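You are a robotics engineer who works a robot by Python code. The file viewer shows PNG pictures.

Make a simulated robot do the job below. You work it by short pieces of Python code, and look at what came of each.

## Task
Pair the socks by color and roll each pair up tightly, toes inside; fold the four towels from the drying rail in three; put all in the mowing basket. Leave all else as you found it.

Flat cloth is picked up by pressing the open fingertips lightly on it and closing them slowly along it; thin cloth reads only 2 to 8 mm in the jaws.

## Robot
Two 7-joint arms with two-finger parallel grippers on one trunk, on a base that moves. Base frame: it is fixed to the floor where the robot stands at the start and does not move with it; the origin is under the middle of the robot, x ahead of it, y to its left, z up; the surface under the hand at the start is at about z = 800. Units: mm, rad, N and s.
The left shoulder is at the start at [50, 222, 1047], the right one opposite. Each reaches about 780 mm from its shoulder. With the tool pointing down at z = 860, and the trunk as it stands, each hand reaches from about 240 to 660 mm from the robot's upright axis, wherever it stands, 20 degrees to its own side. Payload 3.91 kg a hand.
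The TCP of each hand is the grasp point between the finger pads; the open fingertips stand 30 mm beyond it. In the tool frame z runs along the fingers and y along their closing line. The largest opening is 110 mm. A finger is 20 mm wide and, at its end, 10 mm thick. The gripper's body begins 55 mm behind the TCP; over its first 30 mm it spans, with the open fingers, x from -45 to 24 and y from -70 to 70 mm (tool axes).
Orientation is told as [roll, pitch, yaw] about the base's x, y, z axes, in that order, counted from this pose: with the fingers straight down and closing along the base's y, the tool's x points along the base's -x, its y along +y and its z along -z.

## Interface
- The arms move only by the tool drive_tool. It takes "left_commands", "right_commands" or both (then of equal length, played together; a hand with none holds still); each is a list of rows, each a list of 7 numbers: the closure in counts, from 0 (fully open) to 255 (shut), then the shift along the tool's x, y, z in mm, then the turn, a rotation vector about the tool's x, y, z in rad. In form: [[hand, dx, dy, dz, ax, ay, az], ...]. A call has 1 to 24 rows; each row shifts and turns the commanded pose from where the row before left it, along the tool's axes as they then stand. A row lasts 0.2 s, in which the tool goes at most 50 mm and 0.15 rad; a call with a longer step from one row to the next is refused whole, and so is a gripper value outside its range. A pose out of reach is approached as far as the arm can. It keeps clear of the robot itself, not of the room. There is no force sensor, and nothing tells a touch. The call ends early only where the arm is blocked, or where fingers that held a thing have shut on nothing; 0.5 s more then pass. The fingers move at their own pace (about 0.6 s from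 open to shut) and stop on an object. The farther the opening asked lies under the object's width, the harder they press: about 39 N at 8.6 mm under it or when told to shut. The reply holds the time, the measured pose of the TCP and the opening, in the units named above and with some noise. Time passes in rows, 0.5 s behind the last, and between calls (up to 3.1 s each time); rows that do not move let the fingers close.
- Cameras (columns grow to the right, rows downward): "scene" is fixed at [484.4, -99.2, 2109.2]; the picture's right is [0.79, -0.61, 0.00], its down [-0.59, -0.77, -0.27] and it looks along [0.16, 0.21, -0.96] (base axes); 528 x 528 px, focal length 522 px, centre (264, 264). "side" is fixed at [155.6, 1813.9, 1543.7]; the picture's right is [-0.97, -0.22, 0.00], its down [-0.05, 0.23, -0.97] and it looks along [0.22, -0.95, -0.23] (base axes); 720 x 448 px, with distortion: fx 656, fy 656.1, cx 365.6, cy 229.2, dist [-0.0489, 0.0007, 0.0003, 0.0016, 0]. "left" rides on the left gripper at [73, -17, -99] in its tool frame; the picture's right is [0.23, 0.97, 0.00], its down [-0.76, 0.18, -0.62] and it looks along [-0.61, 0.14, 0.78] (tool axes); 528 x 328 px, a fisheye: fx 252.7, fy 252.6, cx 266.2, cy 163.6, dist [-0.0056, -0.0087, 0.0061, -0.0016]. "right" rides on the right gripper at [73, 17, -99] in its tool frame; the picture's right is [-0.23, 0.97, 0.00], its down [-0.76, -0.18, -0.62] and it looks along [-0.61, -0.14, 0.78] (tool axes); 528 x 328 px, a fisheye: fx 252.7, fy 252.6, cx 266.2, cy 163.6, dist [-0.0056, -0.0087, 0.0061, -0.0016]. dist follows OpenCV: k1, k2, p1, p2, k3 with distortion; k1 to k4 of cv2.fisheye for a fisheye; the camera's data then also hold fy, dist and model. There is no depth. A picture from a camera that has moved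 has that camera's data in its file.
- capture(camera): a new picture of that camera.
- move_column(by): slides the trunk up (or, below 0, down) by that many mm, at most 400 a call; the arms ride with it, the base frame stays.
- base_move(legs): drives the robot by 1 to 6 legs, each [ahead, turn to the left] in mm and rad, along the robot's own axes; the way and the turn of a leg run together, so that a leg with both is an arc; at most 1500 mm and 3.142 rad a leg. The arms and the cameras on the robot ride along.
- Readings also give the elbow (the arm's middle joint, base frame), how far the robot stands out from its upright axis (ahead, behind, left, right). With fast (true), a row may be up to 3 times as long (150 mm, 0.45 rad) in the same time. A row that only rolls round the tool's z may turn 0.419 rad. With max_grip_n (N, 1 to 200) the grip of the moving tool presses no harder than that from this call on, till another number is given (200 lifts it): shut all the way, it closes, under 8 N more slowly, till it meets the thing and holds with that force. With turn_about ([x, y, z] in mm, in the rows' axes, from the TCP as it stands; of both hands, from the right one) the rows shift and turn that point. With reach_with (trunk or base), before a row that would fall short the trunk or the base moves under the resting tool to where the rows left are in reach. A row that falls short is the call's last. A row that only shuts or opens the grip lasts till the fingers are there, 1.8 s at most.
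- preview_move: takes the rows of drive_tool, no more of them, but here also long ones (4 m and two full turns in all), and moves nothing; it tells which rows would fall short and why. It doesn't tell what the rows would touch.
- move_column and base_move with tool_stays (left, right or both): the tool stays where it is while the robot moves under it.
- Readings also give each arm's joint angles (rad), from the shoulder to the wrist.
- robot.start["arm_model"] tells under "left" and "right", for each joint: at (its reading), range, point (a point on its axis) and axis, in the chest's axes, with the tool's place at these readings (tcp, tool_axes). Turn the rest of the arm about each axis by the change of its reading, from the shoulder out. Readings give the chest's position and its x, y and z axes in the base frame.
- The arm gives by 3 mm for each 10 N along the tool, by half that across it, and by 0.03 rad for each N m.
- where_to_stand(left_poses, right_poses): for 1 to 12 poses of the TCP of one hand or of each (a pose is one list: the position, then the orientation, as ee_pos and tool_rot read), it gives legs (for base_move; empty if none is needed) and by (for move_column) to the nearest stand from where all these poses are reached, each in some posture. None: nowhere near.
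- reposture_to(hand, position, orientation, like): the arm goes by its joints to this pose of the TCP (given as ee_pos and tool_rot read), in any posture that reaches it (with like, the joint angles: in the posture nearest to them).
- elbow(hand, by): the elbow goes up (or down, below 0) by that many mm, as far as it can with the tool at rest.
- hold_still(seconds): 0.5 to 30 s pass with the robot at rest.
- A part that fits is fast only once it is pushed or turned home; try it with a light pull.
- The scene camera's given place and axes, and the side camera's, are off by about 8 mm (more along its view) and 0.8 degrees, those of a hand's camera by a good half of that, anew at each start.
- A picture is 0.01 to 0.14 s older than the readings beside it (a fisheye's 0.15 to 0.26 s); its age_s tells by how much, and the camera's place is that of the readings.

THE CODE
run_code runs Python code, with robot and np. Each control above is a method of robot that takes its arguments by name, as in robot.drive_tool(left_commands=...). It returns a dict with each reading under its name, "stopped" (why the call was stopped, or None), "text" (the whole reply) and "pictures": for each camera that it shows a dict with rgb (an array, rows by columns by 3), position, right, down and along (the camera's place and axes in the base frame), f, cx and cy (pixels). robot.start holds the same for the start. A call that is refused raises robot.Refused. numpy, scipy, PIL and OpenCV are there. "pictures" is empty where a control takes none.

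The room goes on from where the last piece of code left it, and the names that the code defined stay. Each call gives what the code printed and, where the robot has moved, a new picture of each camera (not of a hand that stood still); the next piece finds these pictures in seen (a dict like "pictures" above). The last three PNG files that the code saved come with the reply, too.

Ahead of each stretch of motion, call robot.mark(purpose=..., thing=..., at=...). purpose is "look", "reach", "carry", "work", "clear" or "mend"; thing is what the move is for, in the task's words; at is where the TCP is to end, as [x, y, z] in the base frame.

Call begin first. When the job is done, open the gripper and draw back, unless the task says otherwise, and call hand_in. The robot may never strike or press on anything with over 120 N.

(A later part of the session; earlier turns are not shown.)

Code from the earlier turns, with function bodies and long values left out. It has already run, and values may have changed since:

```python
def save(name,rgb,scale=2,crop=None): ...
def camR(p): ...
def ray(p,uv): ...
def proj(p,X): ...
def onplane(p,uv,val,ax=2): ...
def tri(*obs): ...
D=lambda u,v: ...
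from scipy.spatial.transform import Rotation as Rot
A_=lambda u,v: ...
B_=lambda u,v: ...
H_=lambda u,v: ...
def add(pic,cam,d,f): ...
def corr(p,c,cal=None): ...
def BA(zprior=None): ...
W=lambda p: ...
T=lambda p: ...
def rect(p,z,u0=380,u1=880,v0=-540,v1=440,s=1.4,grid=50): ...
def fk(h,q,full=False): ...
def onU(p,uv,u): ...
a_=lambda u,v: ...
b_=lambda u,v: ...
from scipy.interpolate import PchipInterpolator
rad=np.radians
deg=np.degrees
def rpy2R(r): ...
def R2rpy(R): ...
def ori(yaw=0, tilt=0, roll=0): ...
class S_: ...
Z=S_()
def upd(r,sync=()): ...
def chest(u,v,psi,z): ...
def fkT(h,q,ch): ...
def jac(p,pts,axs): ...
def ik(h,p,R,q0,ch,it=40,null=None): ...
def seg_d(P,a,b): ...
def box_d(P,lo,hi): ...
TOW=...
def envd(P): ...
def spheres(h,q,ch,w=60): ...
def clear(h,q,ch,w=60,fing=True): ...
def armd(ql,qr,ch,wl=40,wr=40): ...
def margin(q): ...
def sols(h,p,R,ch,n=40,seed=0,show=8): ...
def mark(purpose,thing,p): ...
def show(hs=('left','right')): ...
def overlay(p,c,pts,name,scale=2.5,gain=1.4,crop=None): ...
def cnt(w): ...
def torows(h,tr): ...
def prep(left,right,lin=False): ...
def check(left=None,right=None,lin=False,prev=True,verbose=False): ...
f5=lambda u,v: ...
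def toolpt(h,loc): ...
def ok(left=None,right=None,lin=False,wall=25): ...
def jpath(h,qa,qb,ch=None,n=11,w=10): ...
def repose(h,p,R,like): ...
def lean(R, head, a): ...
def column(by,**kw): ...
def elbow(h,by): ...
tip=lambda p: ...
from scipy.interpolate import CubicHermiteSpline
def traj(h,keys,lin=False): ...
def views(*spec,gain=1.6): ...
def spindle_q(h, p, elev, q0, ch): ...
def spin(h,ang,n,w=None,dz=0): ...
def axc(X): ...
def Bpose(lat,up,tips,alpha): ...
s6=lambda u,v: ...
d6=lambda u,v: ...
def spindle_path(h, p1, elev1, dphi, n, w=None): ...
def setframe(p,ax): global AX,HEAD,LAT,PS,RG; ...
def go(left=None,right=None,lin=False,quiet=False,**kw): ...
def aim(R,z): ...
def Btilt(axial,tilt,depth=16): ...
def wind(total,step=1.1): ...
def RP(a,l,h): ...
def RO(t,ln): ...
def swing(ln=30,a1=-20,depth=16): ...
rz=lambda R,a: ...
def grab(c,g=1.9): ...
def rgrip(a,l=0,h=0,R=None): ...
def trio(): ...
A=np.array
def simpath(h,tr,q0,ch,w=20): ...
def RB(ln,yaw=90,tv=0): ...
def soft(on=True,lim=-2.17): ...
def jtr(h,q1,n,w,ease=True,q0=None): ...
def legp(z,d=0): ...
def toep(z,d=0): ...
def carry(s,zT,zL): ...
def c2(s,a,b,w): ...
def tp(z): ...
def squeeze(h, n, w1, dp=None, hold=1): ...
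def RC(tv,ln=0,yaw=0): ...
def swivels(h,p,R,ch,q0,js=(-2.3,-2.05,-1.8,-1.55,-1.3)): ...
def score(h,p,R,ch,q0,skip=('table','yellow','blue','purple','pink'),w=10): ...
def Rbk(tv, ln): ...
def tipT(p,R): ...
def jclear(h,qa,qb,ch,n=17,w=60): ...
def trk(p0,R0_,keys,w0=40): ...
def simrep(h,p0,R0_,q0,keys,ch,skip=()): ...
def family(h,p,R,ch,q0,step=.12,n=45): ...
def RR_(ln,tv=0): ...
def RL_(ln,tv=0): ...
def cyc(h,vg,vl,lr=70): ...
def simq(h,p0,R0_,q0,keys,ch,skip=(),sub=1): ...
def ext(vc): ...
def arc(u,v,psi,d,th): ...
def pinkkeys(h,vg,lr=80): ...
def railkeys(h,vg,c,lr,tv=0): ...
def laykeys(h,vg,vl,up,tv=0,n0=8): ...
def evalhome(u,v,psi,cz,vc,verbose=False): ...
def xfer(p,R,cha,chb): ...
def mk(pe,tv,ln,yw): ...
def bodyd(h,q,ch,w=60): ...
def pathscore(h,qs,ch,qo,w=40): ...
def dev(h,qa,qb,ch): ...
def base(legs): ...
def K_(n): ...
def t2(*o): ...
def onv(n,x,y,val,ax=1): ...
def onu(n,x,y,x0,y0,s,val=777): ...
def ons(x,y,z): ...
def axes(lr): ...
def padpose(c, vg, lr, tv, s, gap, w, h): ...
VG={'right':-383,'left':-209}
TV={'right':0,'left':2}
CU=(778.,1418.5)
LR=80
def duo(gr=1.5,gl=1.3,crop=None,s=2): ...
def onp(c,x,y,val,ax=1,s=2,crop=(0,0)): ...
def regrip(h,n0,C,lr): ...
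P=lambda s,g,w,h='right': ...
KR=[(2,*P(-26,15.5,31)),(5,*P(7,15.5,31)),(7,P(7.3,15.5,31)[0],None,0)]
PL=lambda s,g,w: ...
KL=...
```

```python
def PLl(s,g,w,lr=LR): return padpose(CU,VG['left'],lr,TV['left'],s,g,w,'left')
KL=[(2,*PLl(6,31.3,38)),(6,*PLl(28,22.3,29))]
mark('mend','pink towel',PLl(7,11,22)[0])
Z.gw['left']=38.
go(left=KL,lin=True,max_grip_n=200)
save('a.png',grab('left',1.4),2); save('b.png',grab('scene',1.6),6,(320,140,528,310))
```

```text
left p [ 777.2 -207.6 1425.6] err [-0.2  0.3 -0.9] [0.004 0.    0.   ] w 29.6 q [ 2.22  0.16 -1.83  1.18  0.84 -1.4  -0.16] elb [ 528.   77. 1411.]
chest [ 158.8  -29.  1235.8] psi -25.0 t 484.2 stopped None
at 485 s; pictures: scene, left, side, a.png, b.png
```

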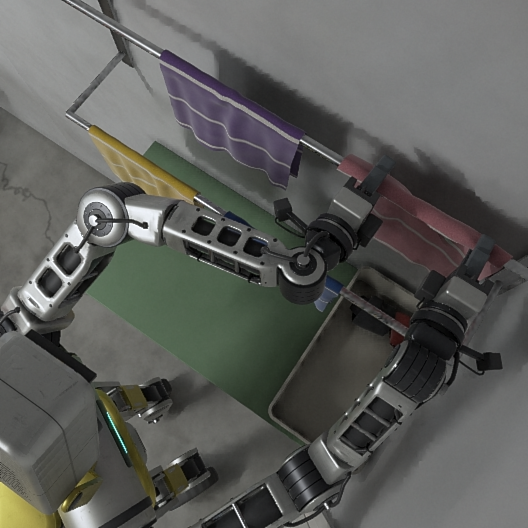

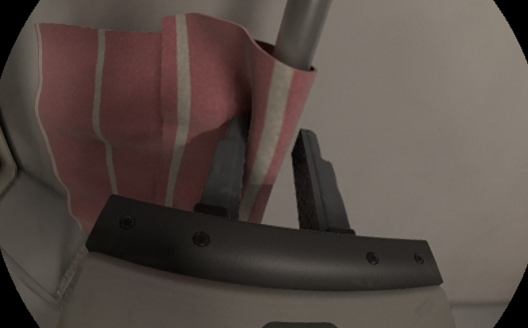

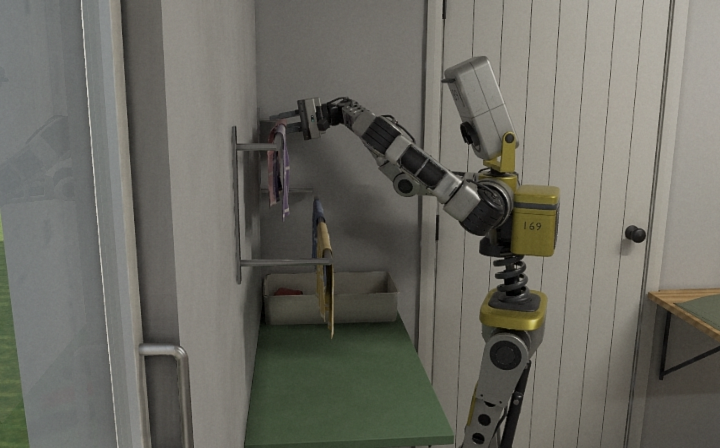

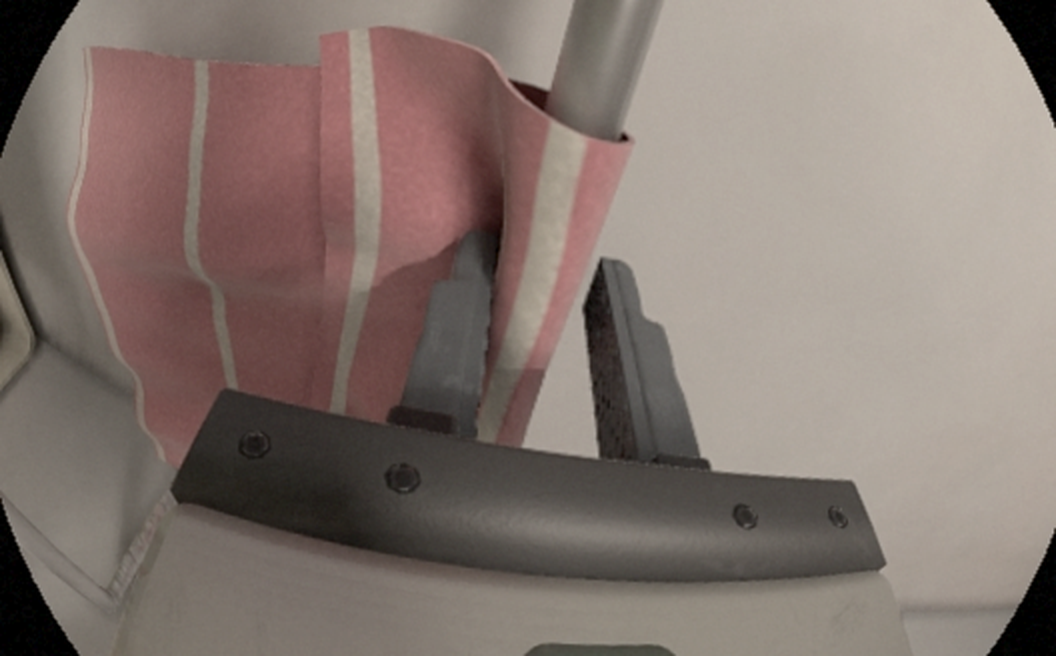

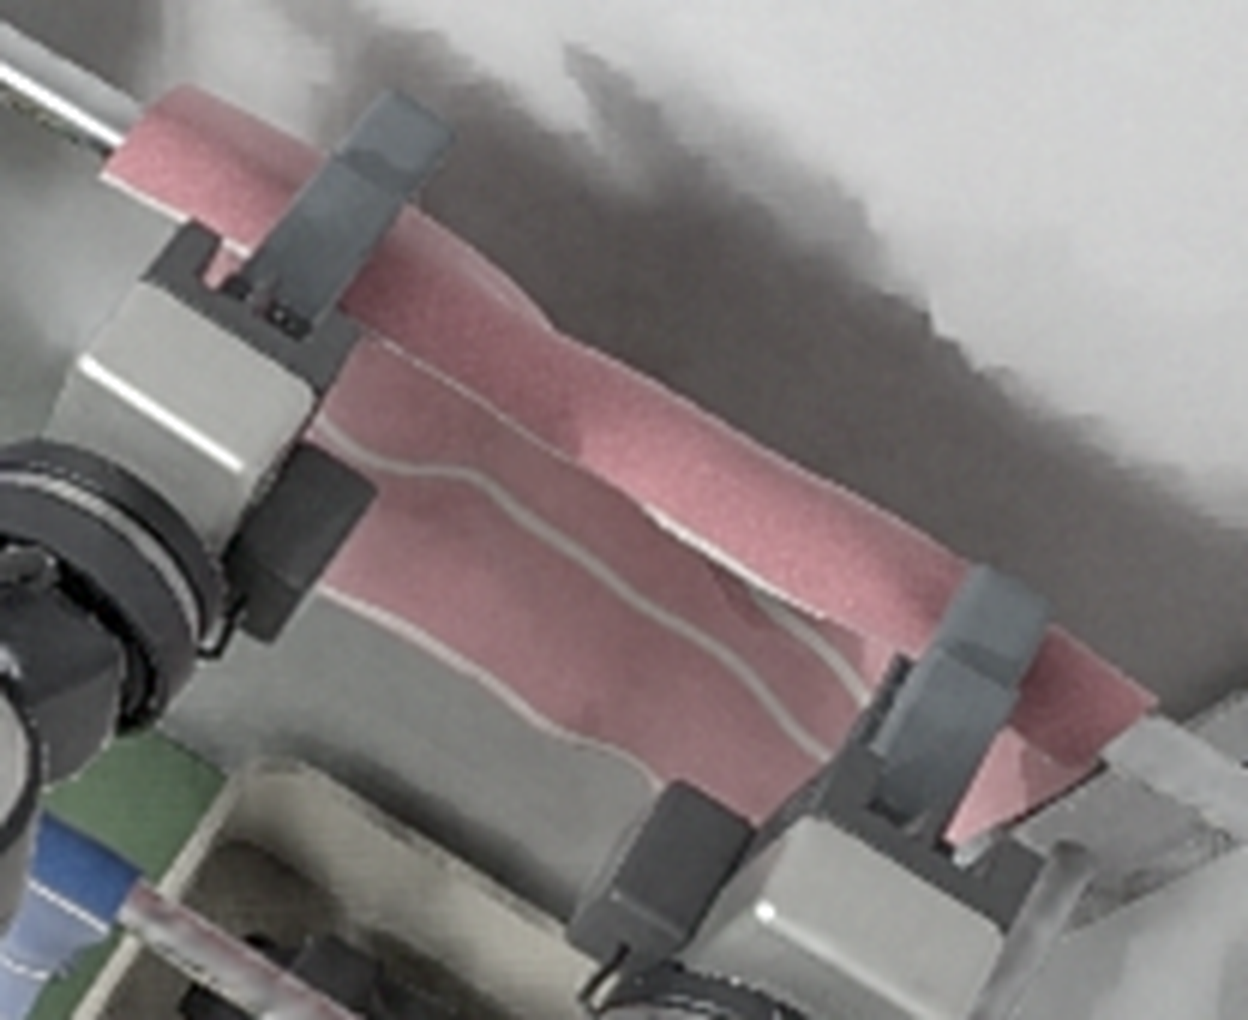

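```python
def lag(tr,h,k=1):  # jaws lead the arm by about a row: delay them
    ws=[Z.gw[h]]*k+[t[2] for t in tr]; return [(t[0],t[1],w) for t,w in zip(tr,ws)]
KL=lag(traj('left',[(1,*PLl(28,9.5,29)),(4,*PLl(26,9.5,62)),(8,*PLl(6,9.5,62)),(12,*PLl(6,10.5,26)),(13,*PLl(6.3,10.5,26))],lin=True),'left')
go(left=KL)
save('a.png',grab('left',1.4),2); save('b.png',grab('scene',1.6),6,(320,140,528,310))
```

```text
left p [ 753.6 -207.4 1420.5] err [-0.6  0.5  0.3] [-0.004  0.001  0.   ] w 25.8 q [ 2.24  0.18 -1.83  1.28  0.85 -1.46 -0.1 ] elb [ 526.   83. 1417.]
chest [ 158.7  -28.9 1236.4] psi -25.0 t 489.0 stopped None
at 490 s; pictures: scene, left, side, a.png, b.png
```

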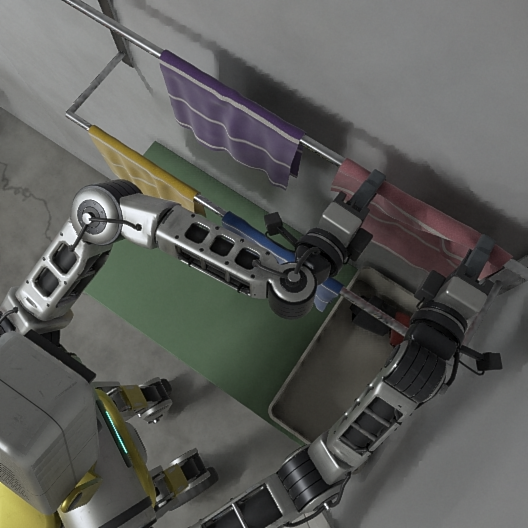

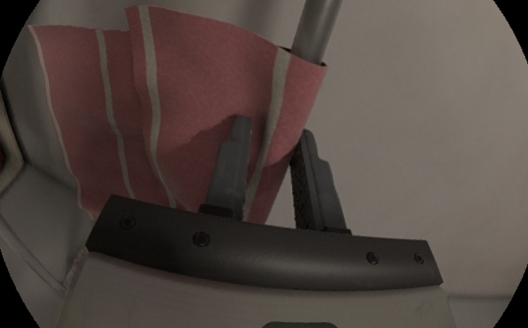

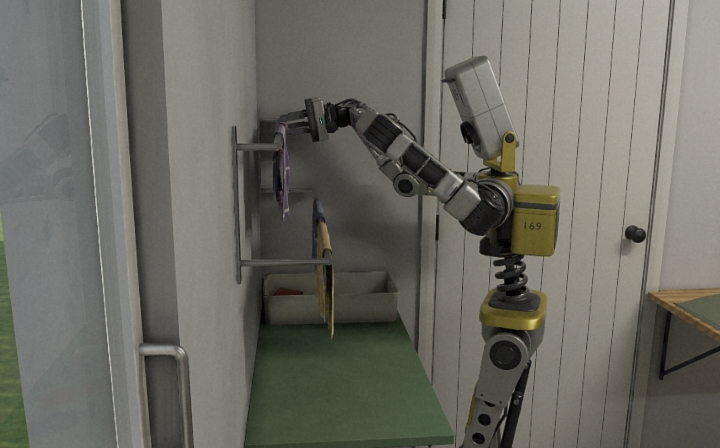

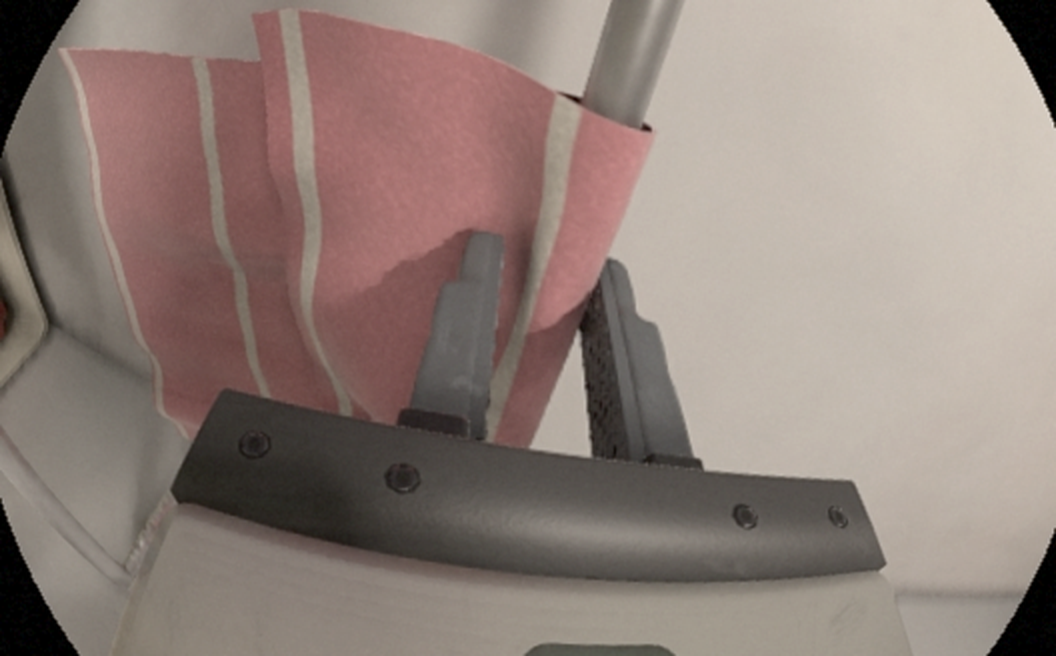

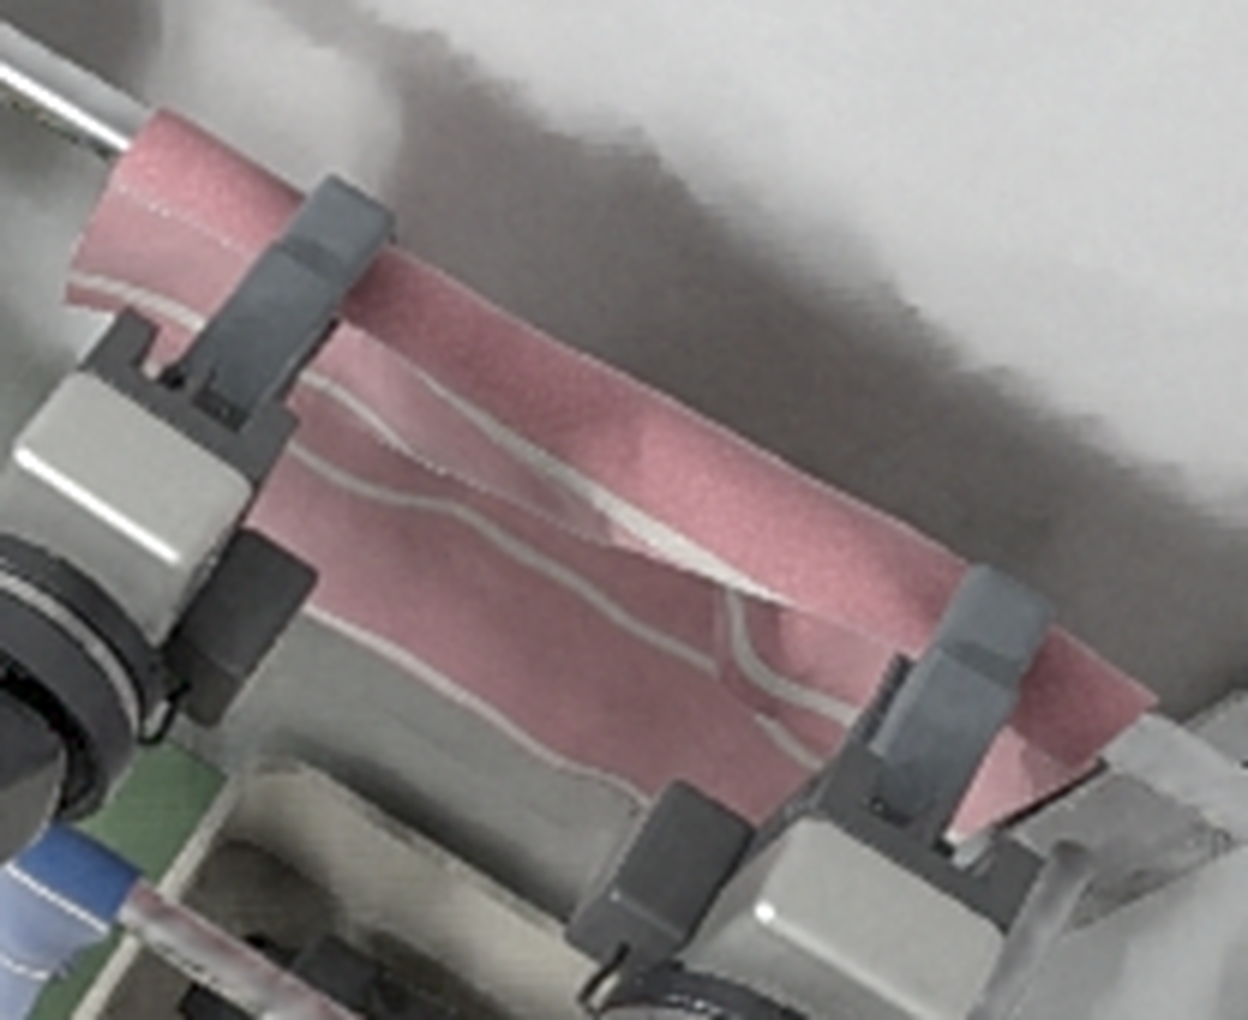

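```python
KL=[(1,*PLl(6,19,26)),(3,*PLl(13,19,26))]
go(left=KL,lin=True,quiet=True)
zt,nt=axes(LR)
def mid(h,s,C=CU,lr=LR,off=1.3): return padpose(C,VG[h],lr,TV[h],s,off,0,h)
KL=[(1,mid('left',13,off=3)[0],None,0),(4,*mid('left',12.6)),(12,*mid('left',-16)),(15,*mid('left',-40))]
KR=[(4,*mid('right',6.6)),(12,*mid('right',-22)),(15,*mid('right',-46))]
mark('carry','pink towel',mid('right',-46)[0])
try: go(KL,KR,lin=True,max_grip_n=25)
except RuntimeError as e: print(e)
duo(); save('c.png',grab('scene',1.6),6,(320,140,528,310))
```

```text
left p [ 708.9 -207.6 1431.5] err [-0.4  0.3 -0.4] [ 0.001 -0.004  0.003] w 2.3 q [ 2.31  0.17 -1.8   1.39  0.9  -1.57 -0.06] elb [ 513.   85. 1432.]
right p [ 703.2 -382.9 1433.1] err [-0.2  0.1  0.1] [0.002 0.001 0.004] w 2.3 q [ 1.44  0.06 -0.25  1.33  0.51 -1.3  -1.52] elb [ 375. -388. 1215.]
chest [ 158.9  -28.9 1235.6] psi -25.0 t 494.9 stopped None
at 496 s; pictures: scene, right, left, side, a.png, b.png, c.png
```

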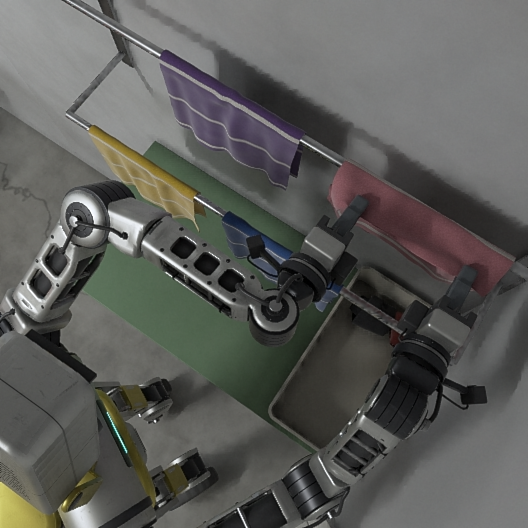

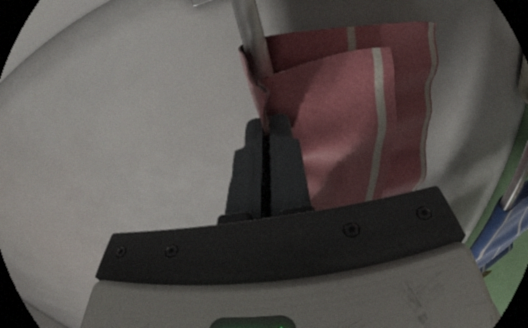

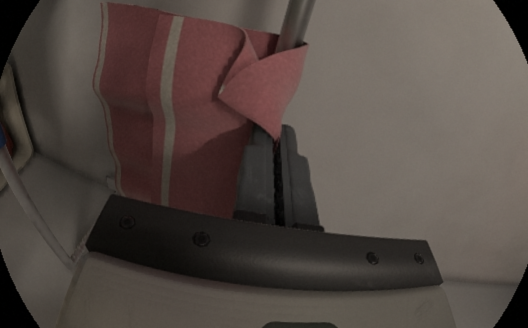

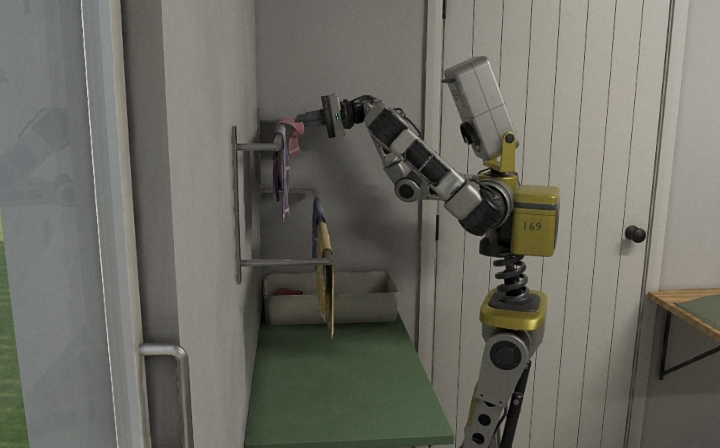

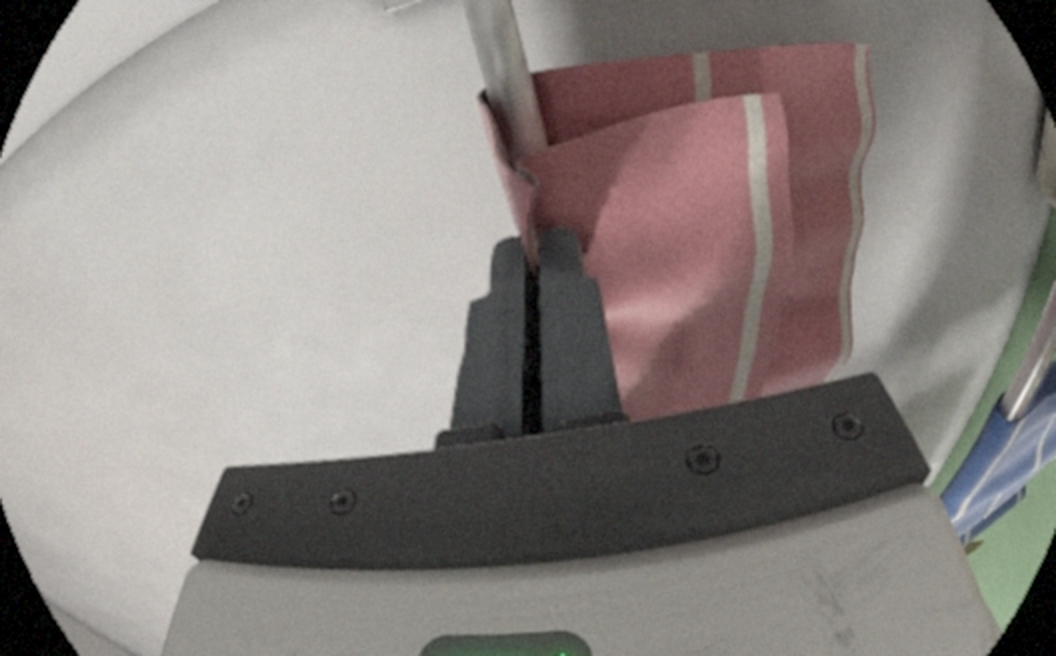

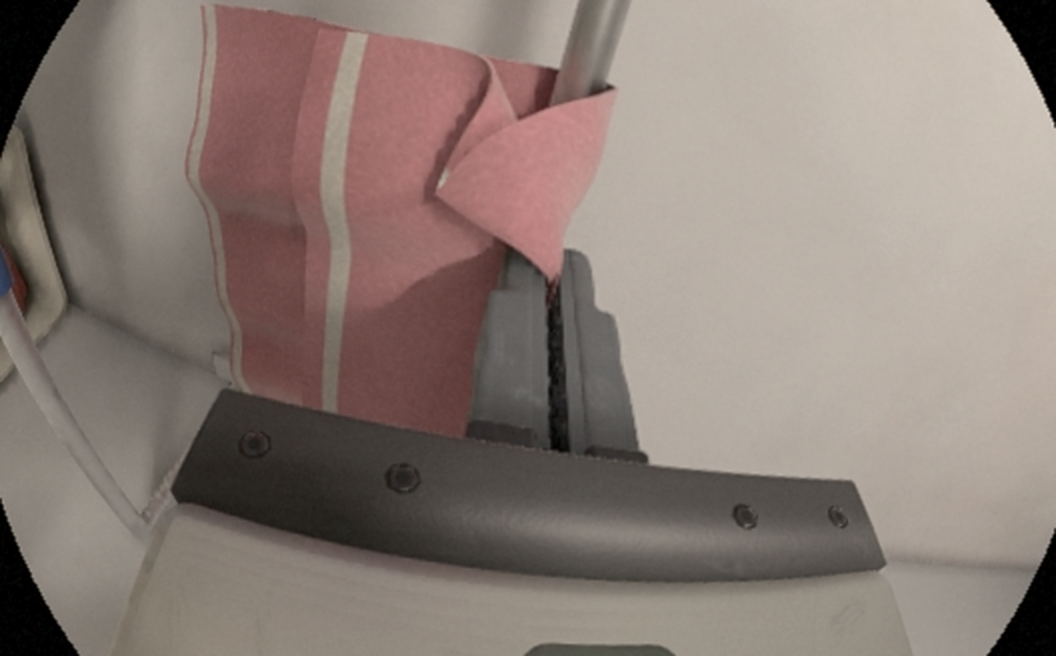

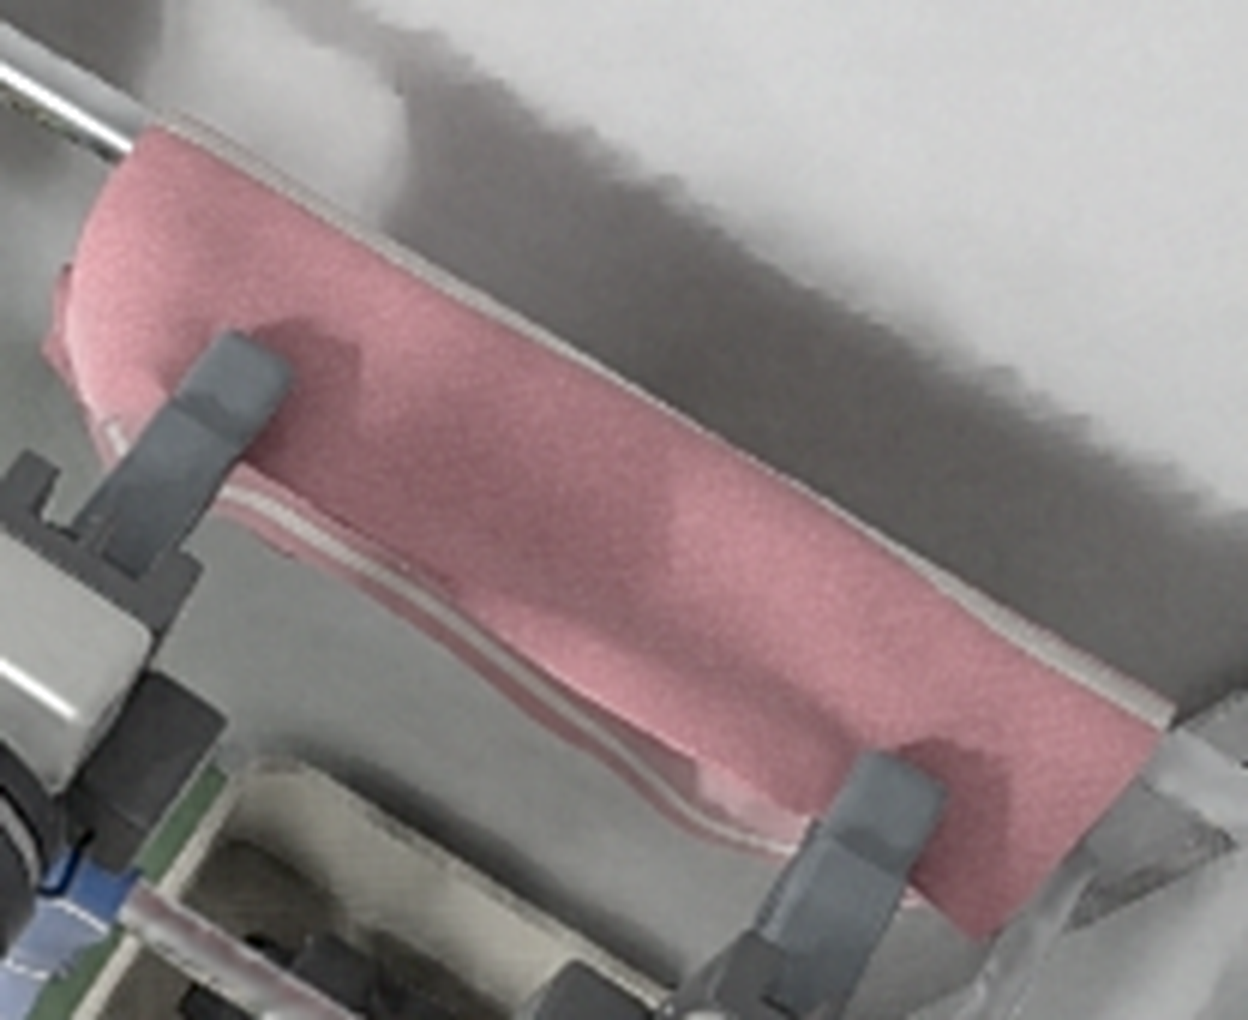

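```python
def pair(c,yaw,ln,half=None,tvl=None):
    # both hands on the fold: c = midpoint of the two fold apexes' TCP line
    half=HALF if half is None else half; Rz=Rot.from_euler('z',rad(yaw)).as_matrix(); out={}
    for h,sg in(('right',-1),('left',1)):
        R=Rz@(RR_ if h=='right' else RL_)(ln,TV[h]); out[h]=(A(c,float)+Rz@A([0,sg*half,0])+R[:,2]*DEP[h],R)
    return out
def pkeys(keys):
    # keys: (row, centre, yaw, lean) -> per-row lists for both hands
    ts=[0]+[k[0] for k in keys]; X=A([np.r_[PC[0],PC[1],PC[2]]]+[np.r_[k[1],k[2],k[3]] for k in keys],float); tt=np.arange(1,ts[-1]+1)
    d=PchipInterpolator(ts,X)(ts,1); d[0]=.6*(X[1]-X[0])/(ts[1]-ts[0]); d[-1]=.5*(X[-1]-X[-2])/(ts[-1]-ts[-2]); Y=CubicHermiteSpline(ts,X,d)(tt)
    P=[pair(y[:3],y[3],y[4]) for y in Y]
    return [(*p['left'],Z.gw['left']) for p in P],[(*p['right'],Z.gw['right']) for p in P]
DEP={'right':0,'left':6}; HALF=(Z.cp['left'][1]-Z.cp['right'][1])/2+.2
PC=(A([Z.cp['right'][0],(Z.cp['left'][1]+Z.cp['right'][1])/2,Z.cp['right'][2]]),0,80); print(PC,HALF,{h:(pair(*PC)[h][0]-Z.cp[h]).round(1) for h in VG})
k=[(5,(640,-288,1490),-4,80),(12,(560,-215,1520),-22,85)]
KL,KR=pkeys(k); check(KL,KR)
qe={h:simpath(h,t,Z.q[h],Z.chest)[0] for h,t in(('left',KL),('right',KR))}
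def basesim(legs,q,b=None,cz=None):
    b=b or (Z.chest[0][0],Z.chest[0][1],deg(np.arctan2(Z.chest[1][1,0],Z.chest[1][0,0]))); cz=cz or Z.chest[0][2]; wo={}
    for d,th in legs:
        for t in np.linspace(.1,1,10):
            ch=chest(*arc(*b,d*t,th*t),cz)
            for h in q:
                for kk,v in clear(h,q[h],ch,5).items(): wo[kk]=min(wo.get(kk,1e9),v)
        b=arc(*b,d,th); print('  ',np.round(b))
    print({kk:round(v) for kk,v in wo.items() if v<80})
TOW.pop('pink',None)
basesim([(-70,-.55),(-85,0),(-45,.99)],qe); basesim([(-200,-.5),(-15,.94),(55,0)],qe); basesim([(-50,-.6),(-105,-.05),(-30,1.085)],qe)
```

```text
(array([ 703.3803534 , -295.47650755, 1432.97751158]), 0, 80) 87.72349245053752 {'right': array([ 0. , -0.2,  0. ]), 'left': array([-0., -0.,  0.])}
left n 12 step 19 mm 0.059 rad ikerr 0.0 marg 0.38 q [ 2.52  0.54 -1.54  1.83  1.06 -1.48 -0.25] elb [ 496.  208. 1452.] {}
right n 12 step 23 mm 0.059 rad ikerr 0.0 marg 0.06 q [ 1.8   0.2  -0.63  1.84  0.42 -1.93 -0.84] elb [ 346. -415. 1319.] {'rwall': (22, 1)}
arm-arm 86
every row is in reach
   [107.  16. -57.]
   [ 60.  87. -57.]
   [ 22. 107.   0.]
{'rwall': 15}
   [  6.  96. -54.]
   [ -7. 103.   0.]
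   [ 48. 103.   0.]
{'rwall': 32}
   [122.   4. -59.]
   [ 71.  96. -62.]
   [ 47. 111.  -0.]
{'rwall': 8}
at 496 s; pictures: scene, side
```

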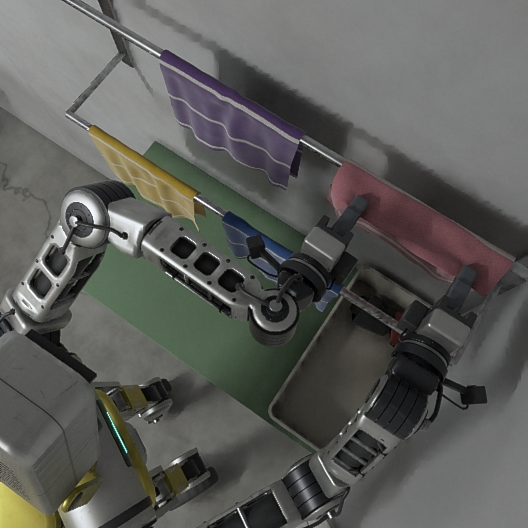

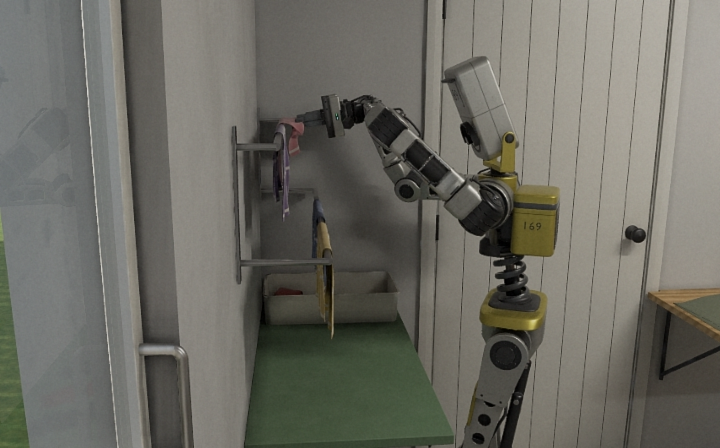

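```python
k=[(4,(645,-292,1480),-1,88),(9,(570,-262,1520),-9,96),(14,(535,-195,1500),-20,98)]
KL,KR=pkeys(k); check(KL,KR)
qe={h:simpath(h,t,Z.q[h],Z.chest)[0] for h,t in(('left',KL),('right',KR))}
basesim([(-60,-.58),(-100,-.03),(-30,1.046)],qe); basesim([(-185,-.56),(-15,1.0),(45,0)],qe)
mark('carry','pink towel',KR[-1][0])
go(KL,KR); PC=(A(k[-1][1],float),k[-1][2],k[-1][3])
duo(); save('c.png',grab('side',1.9),4,(240,50,480,260))
```

```text
left n 14 step 21 mm 0.045 rad ikerr 0.0 marg 0.33 q [ 2.58  0.59 -1.63  2.11  0.83 -1.55 -0.02] elb [ 488.  229. 1453.] {}
right n 14 step 22 mm 0.045 rad ikerr 0.0 marg 0.11 q [ 1.53  0.02 -0.49  2.11  0.01 -1.89 -1.07] elb [ 382. -374. 1240.] {'rwall': (21, 1)}
arm-arm 86
every row is in reach
   [115.  10. -58.]
   [ 63.  96. -60.]
   [ 38. 110.  -0.]
{'rwall': 38}
   [ 21.  91. -57.]
   [ 9. 98.  0.]
   [54. 98.  0.]
{'rwall': 67}
left p [ 570.2 -113.6 1500.8] err [-0.3  1.2 -0. ] [-0.    -0.002 -0.002] w 2.3 q [ 2.58  0.6  -1.63  2.12  0.83 -1.55 -0.02] elb [ 488.  229. 1453.]
right p [ 504.  -276.9 1499.8] err [-1.   0.5 -0.2] [-0.003 -0.003  0.   ] w 2.3 q [ 1.53  0.03 -0.5   2.11  0.02 -1.89 -1.06] elb [ 381. -377. 1242.]
chest [ 158.9  -28.8 1236. ] psi -25.0 t 498.8 stopped None
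at 501 s; pictures: scene, right, left, side, a.png, b.png, c.png
```

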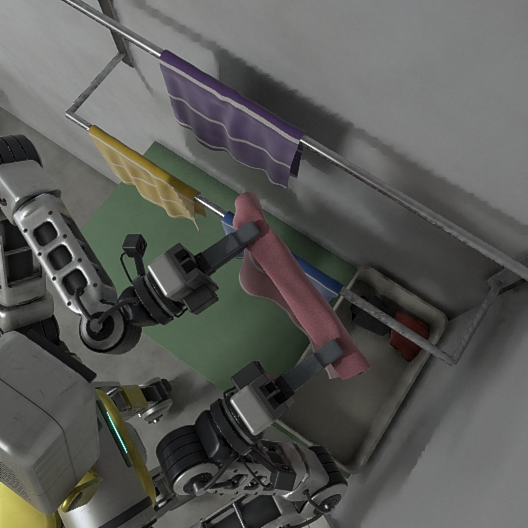

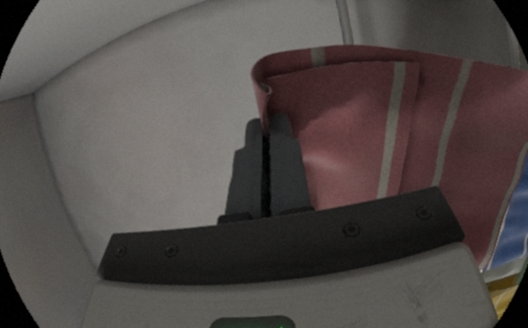

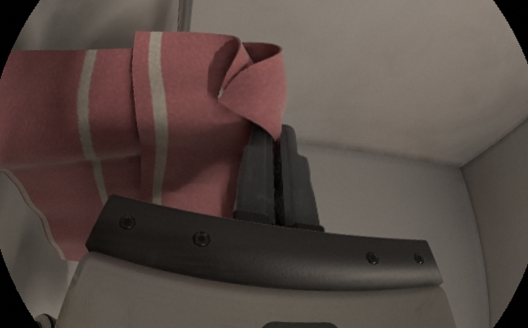

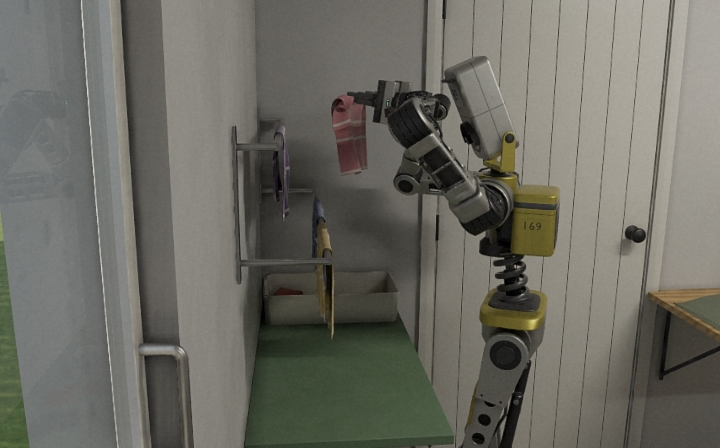

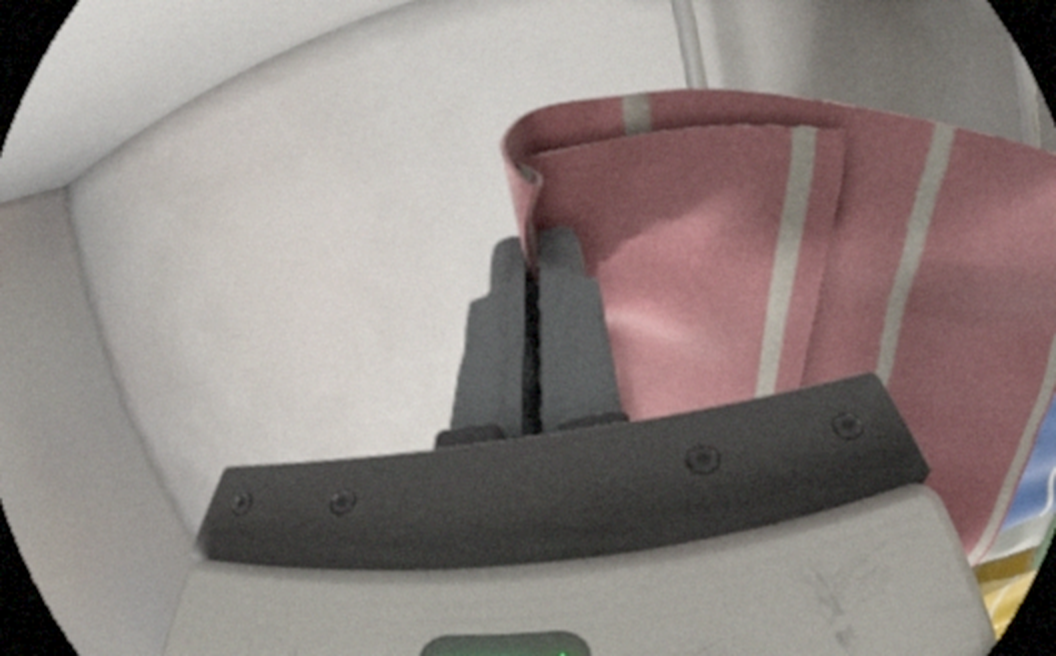

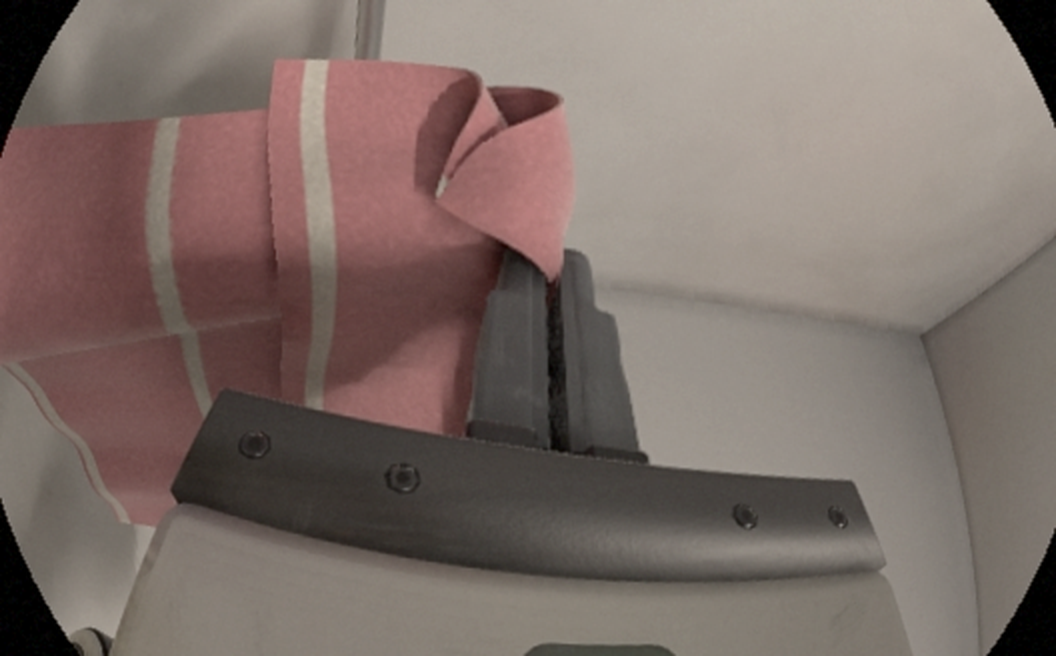

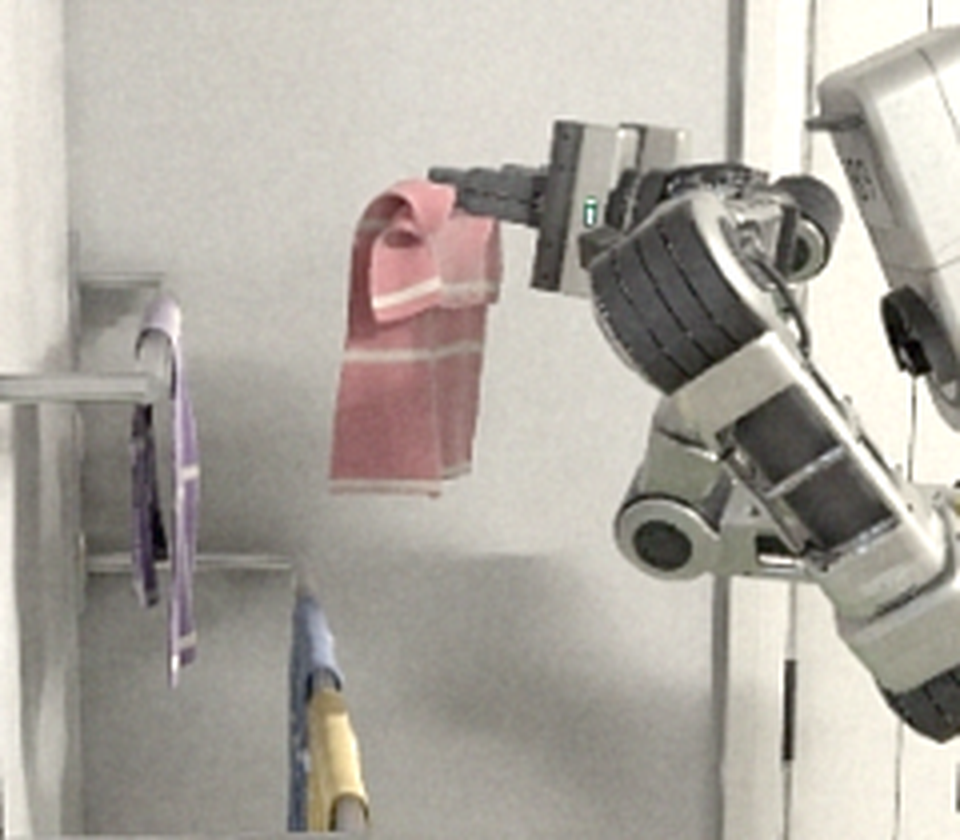

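```python
legs=[(-195,-.58),(-14,1.016),(50,0)]
basesim(legs,Z.q)
mark('carry','pink towel',(470,40,1500))
base(legs)
duo(); save('c.png',grab('side',1.9),4,(240,50,520,300))
```

```text
[ 15.  99. -58.]
   [  3. 105.  -0.]
   [ 53. 105.  -0.]
{'rwall': 65}
left p [ 460.2  205.3 1500.7] err [0. 0. 0.] [0. 0. 0.] w 2.3 q [ 2.58  0.6  -1.63  2.11  0.83 -1.55 -0.02] elb [ 240.  481. 1453.]
right p [ 470.6   29.8 1500. ] err [0. 0. 0.] [0. 0. 0.] w 2.3 q [ 1.53  0.03 -0.49  2.11  0.02 -1.89 -1.06] elb [ 402. -114. 1242.]
chest [  52.3  106.8 1236. ] psi 0.3 t 506.8 stopped None
[]
at 508 s; pictures: scene, right, left, side, a.png, b.png, c.png
```

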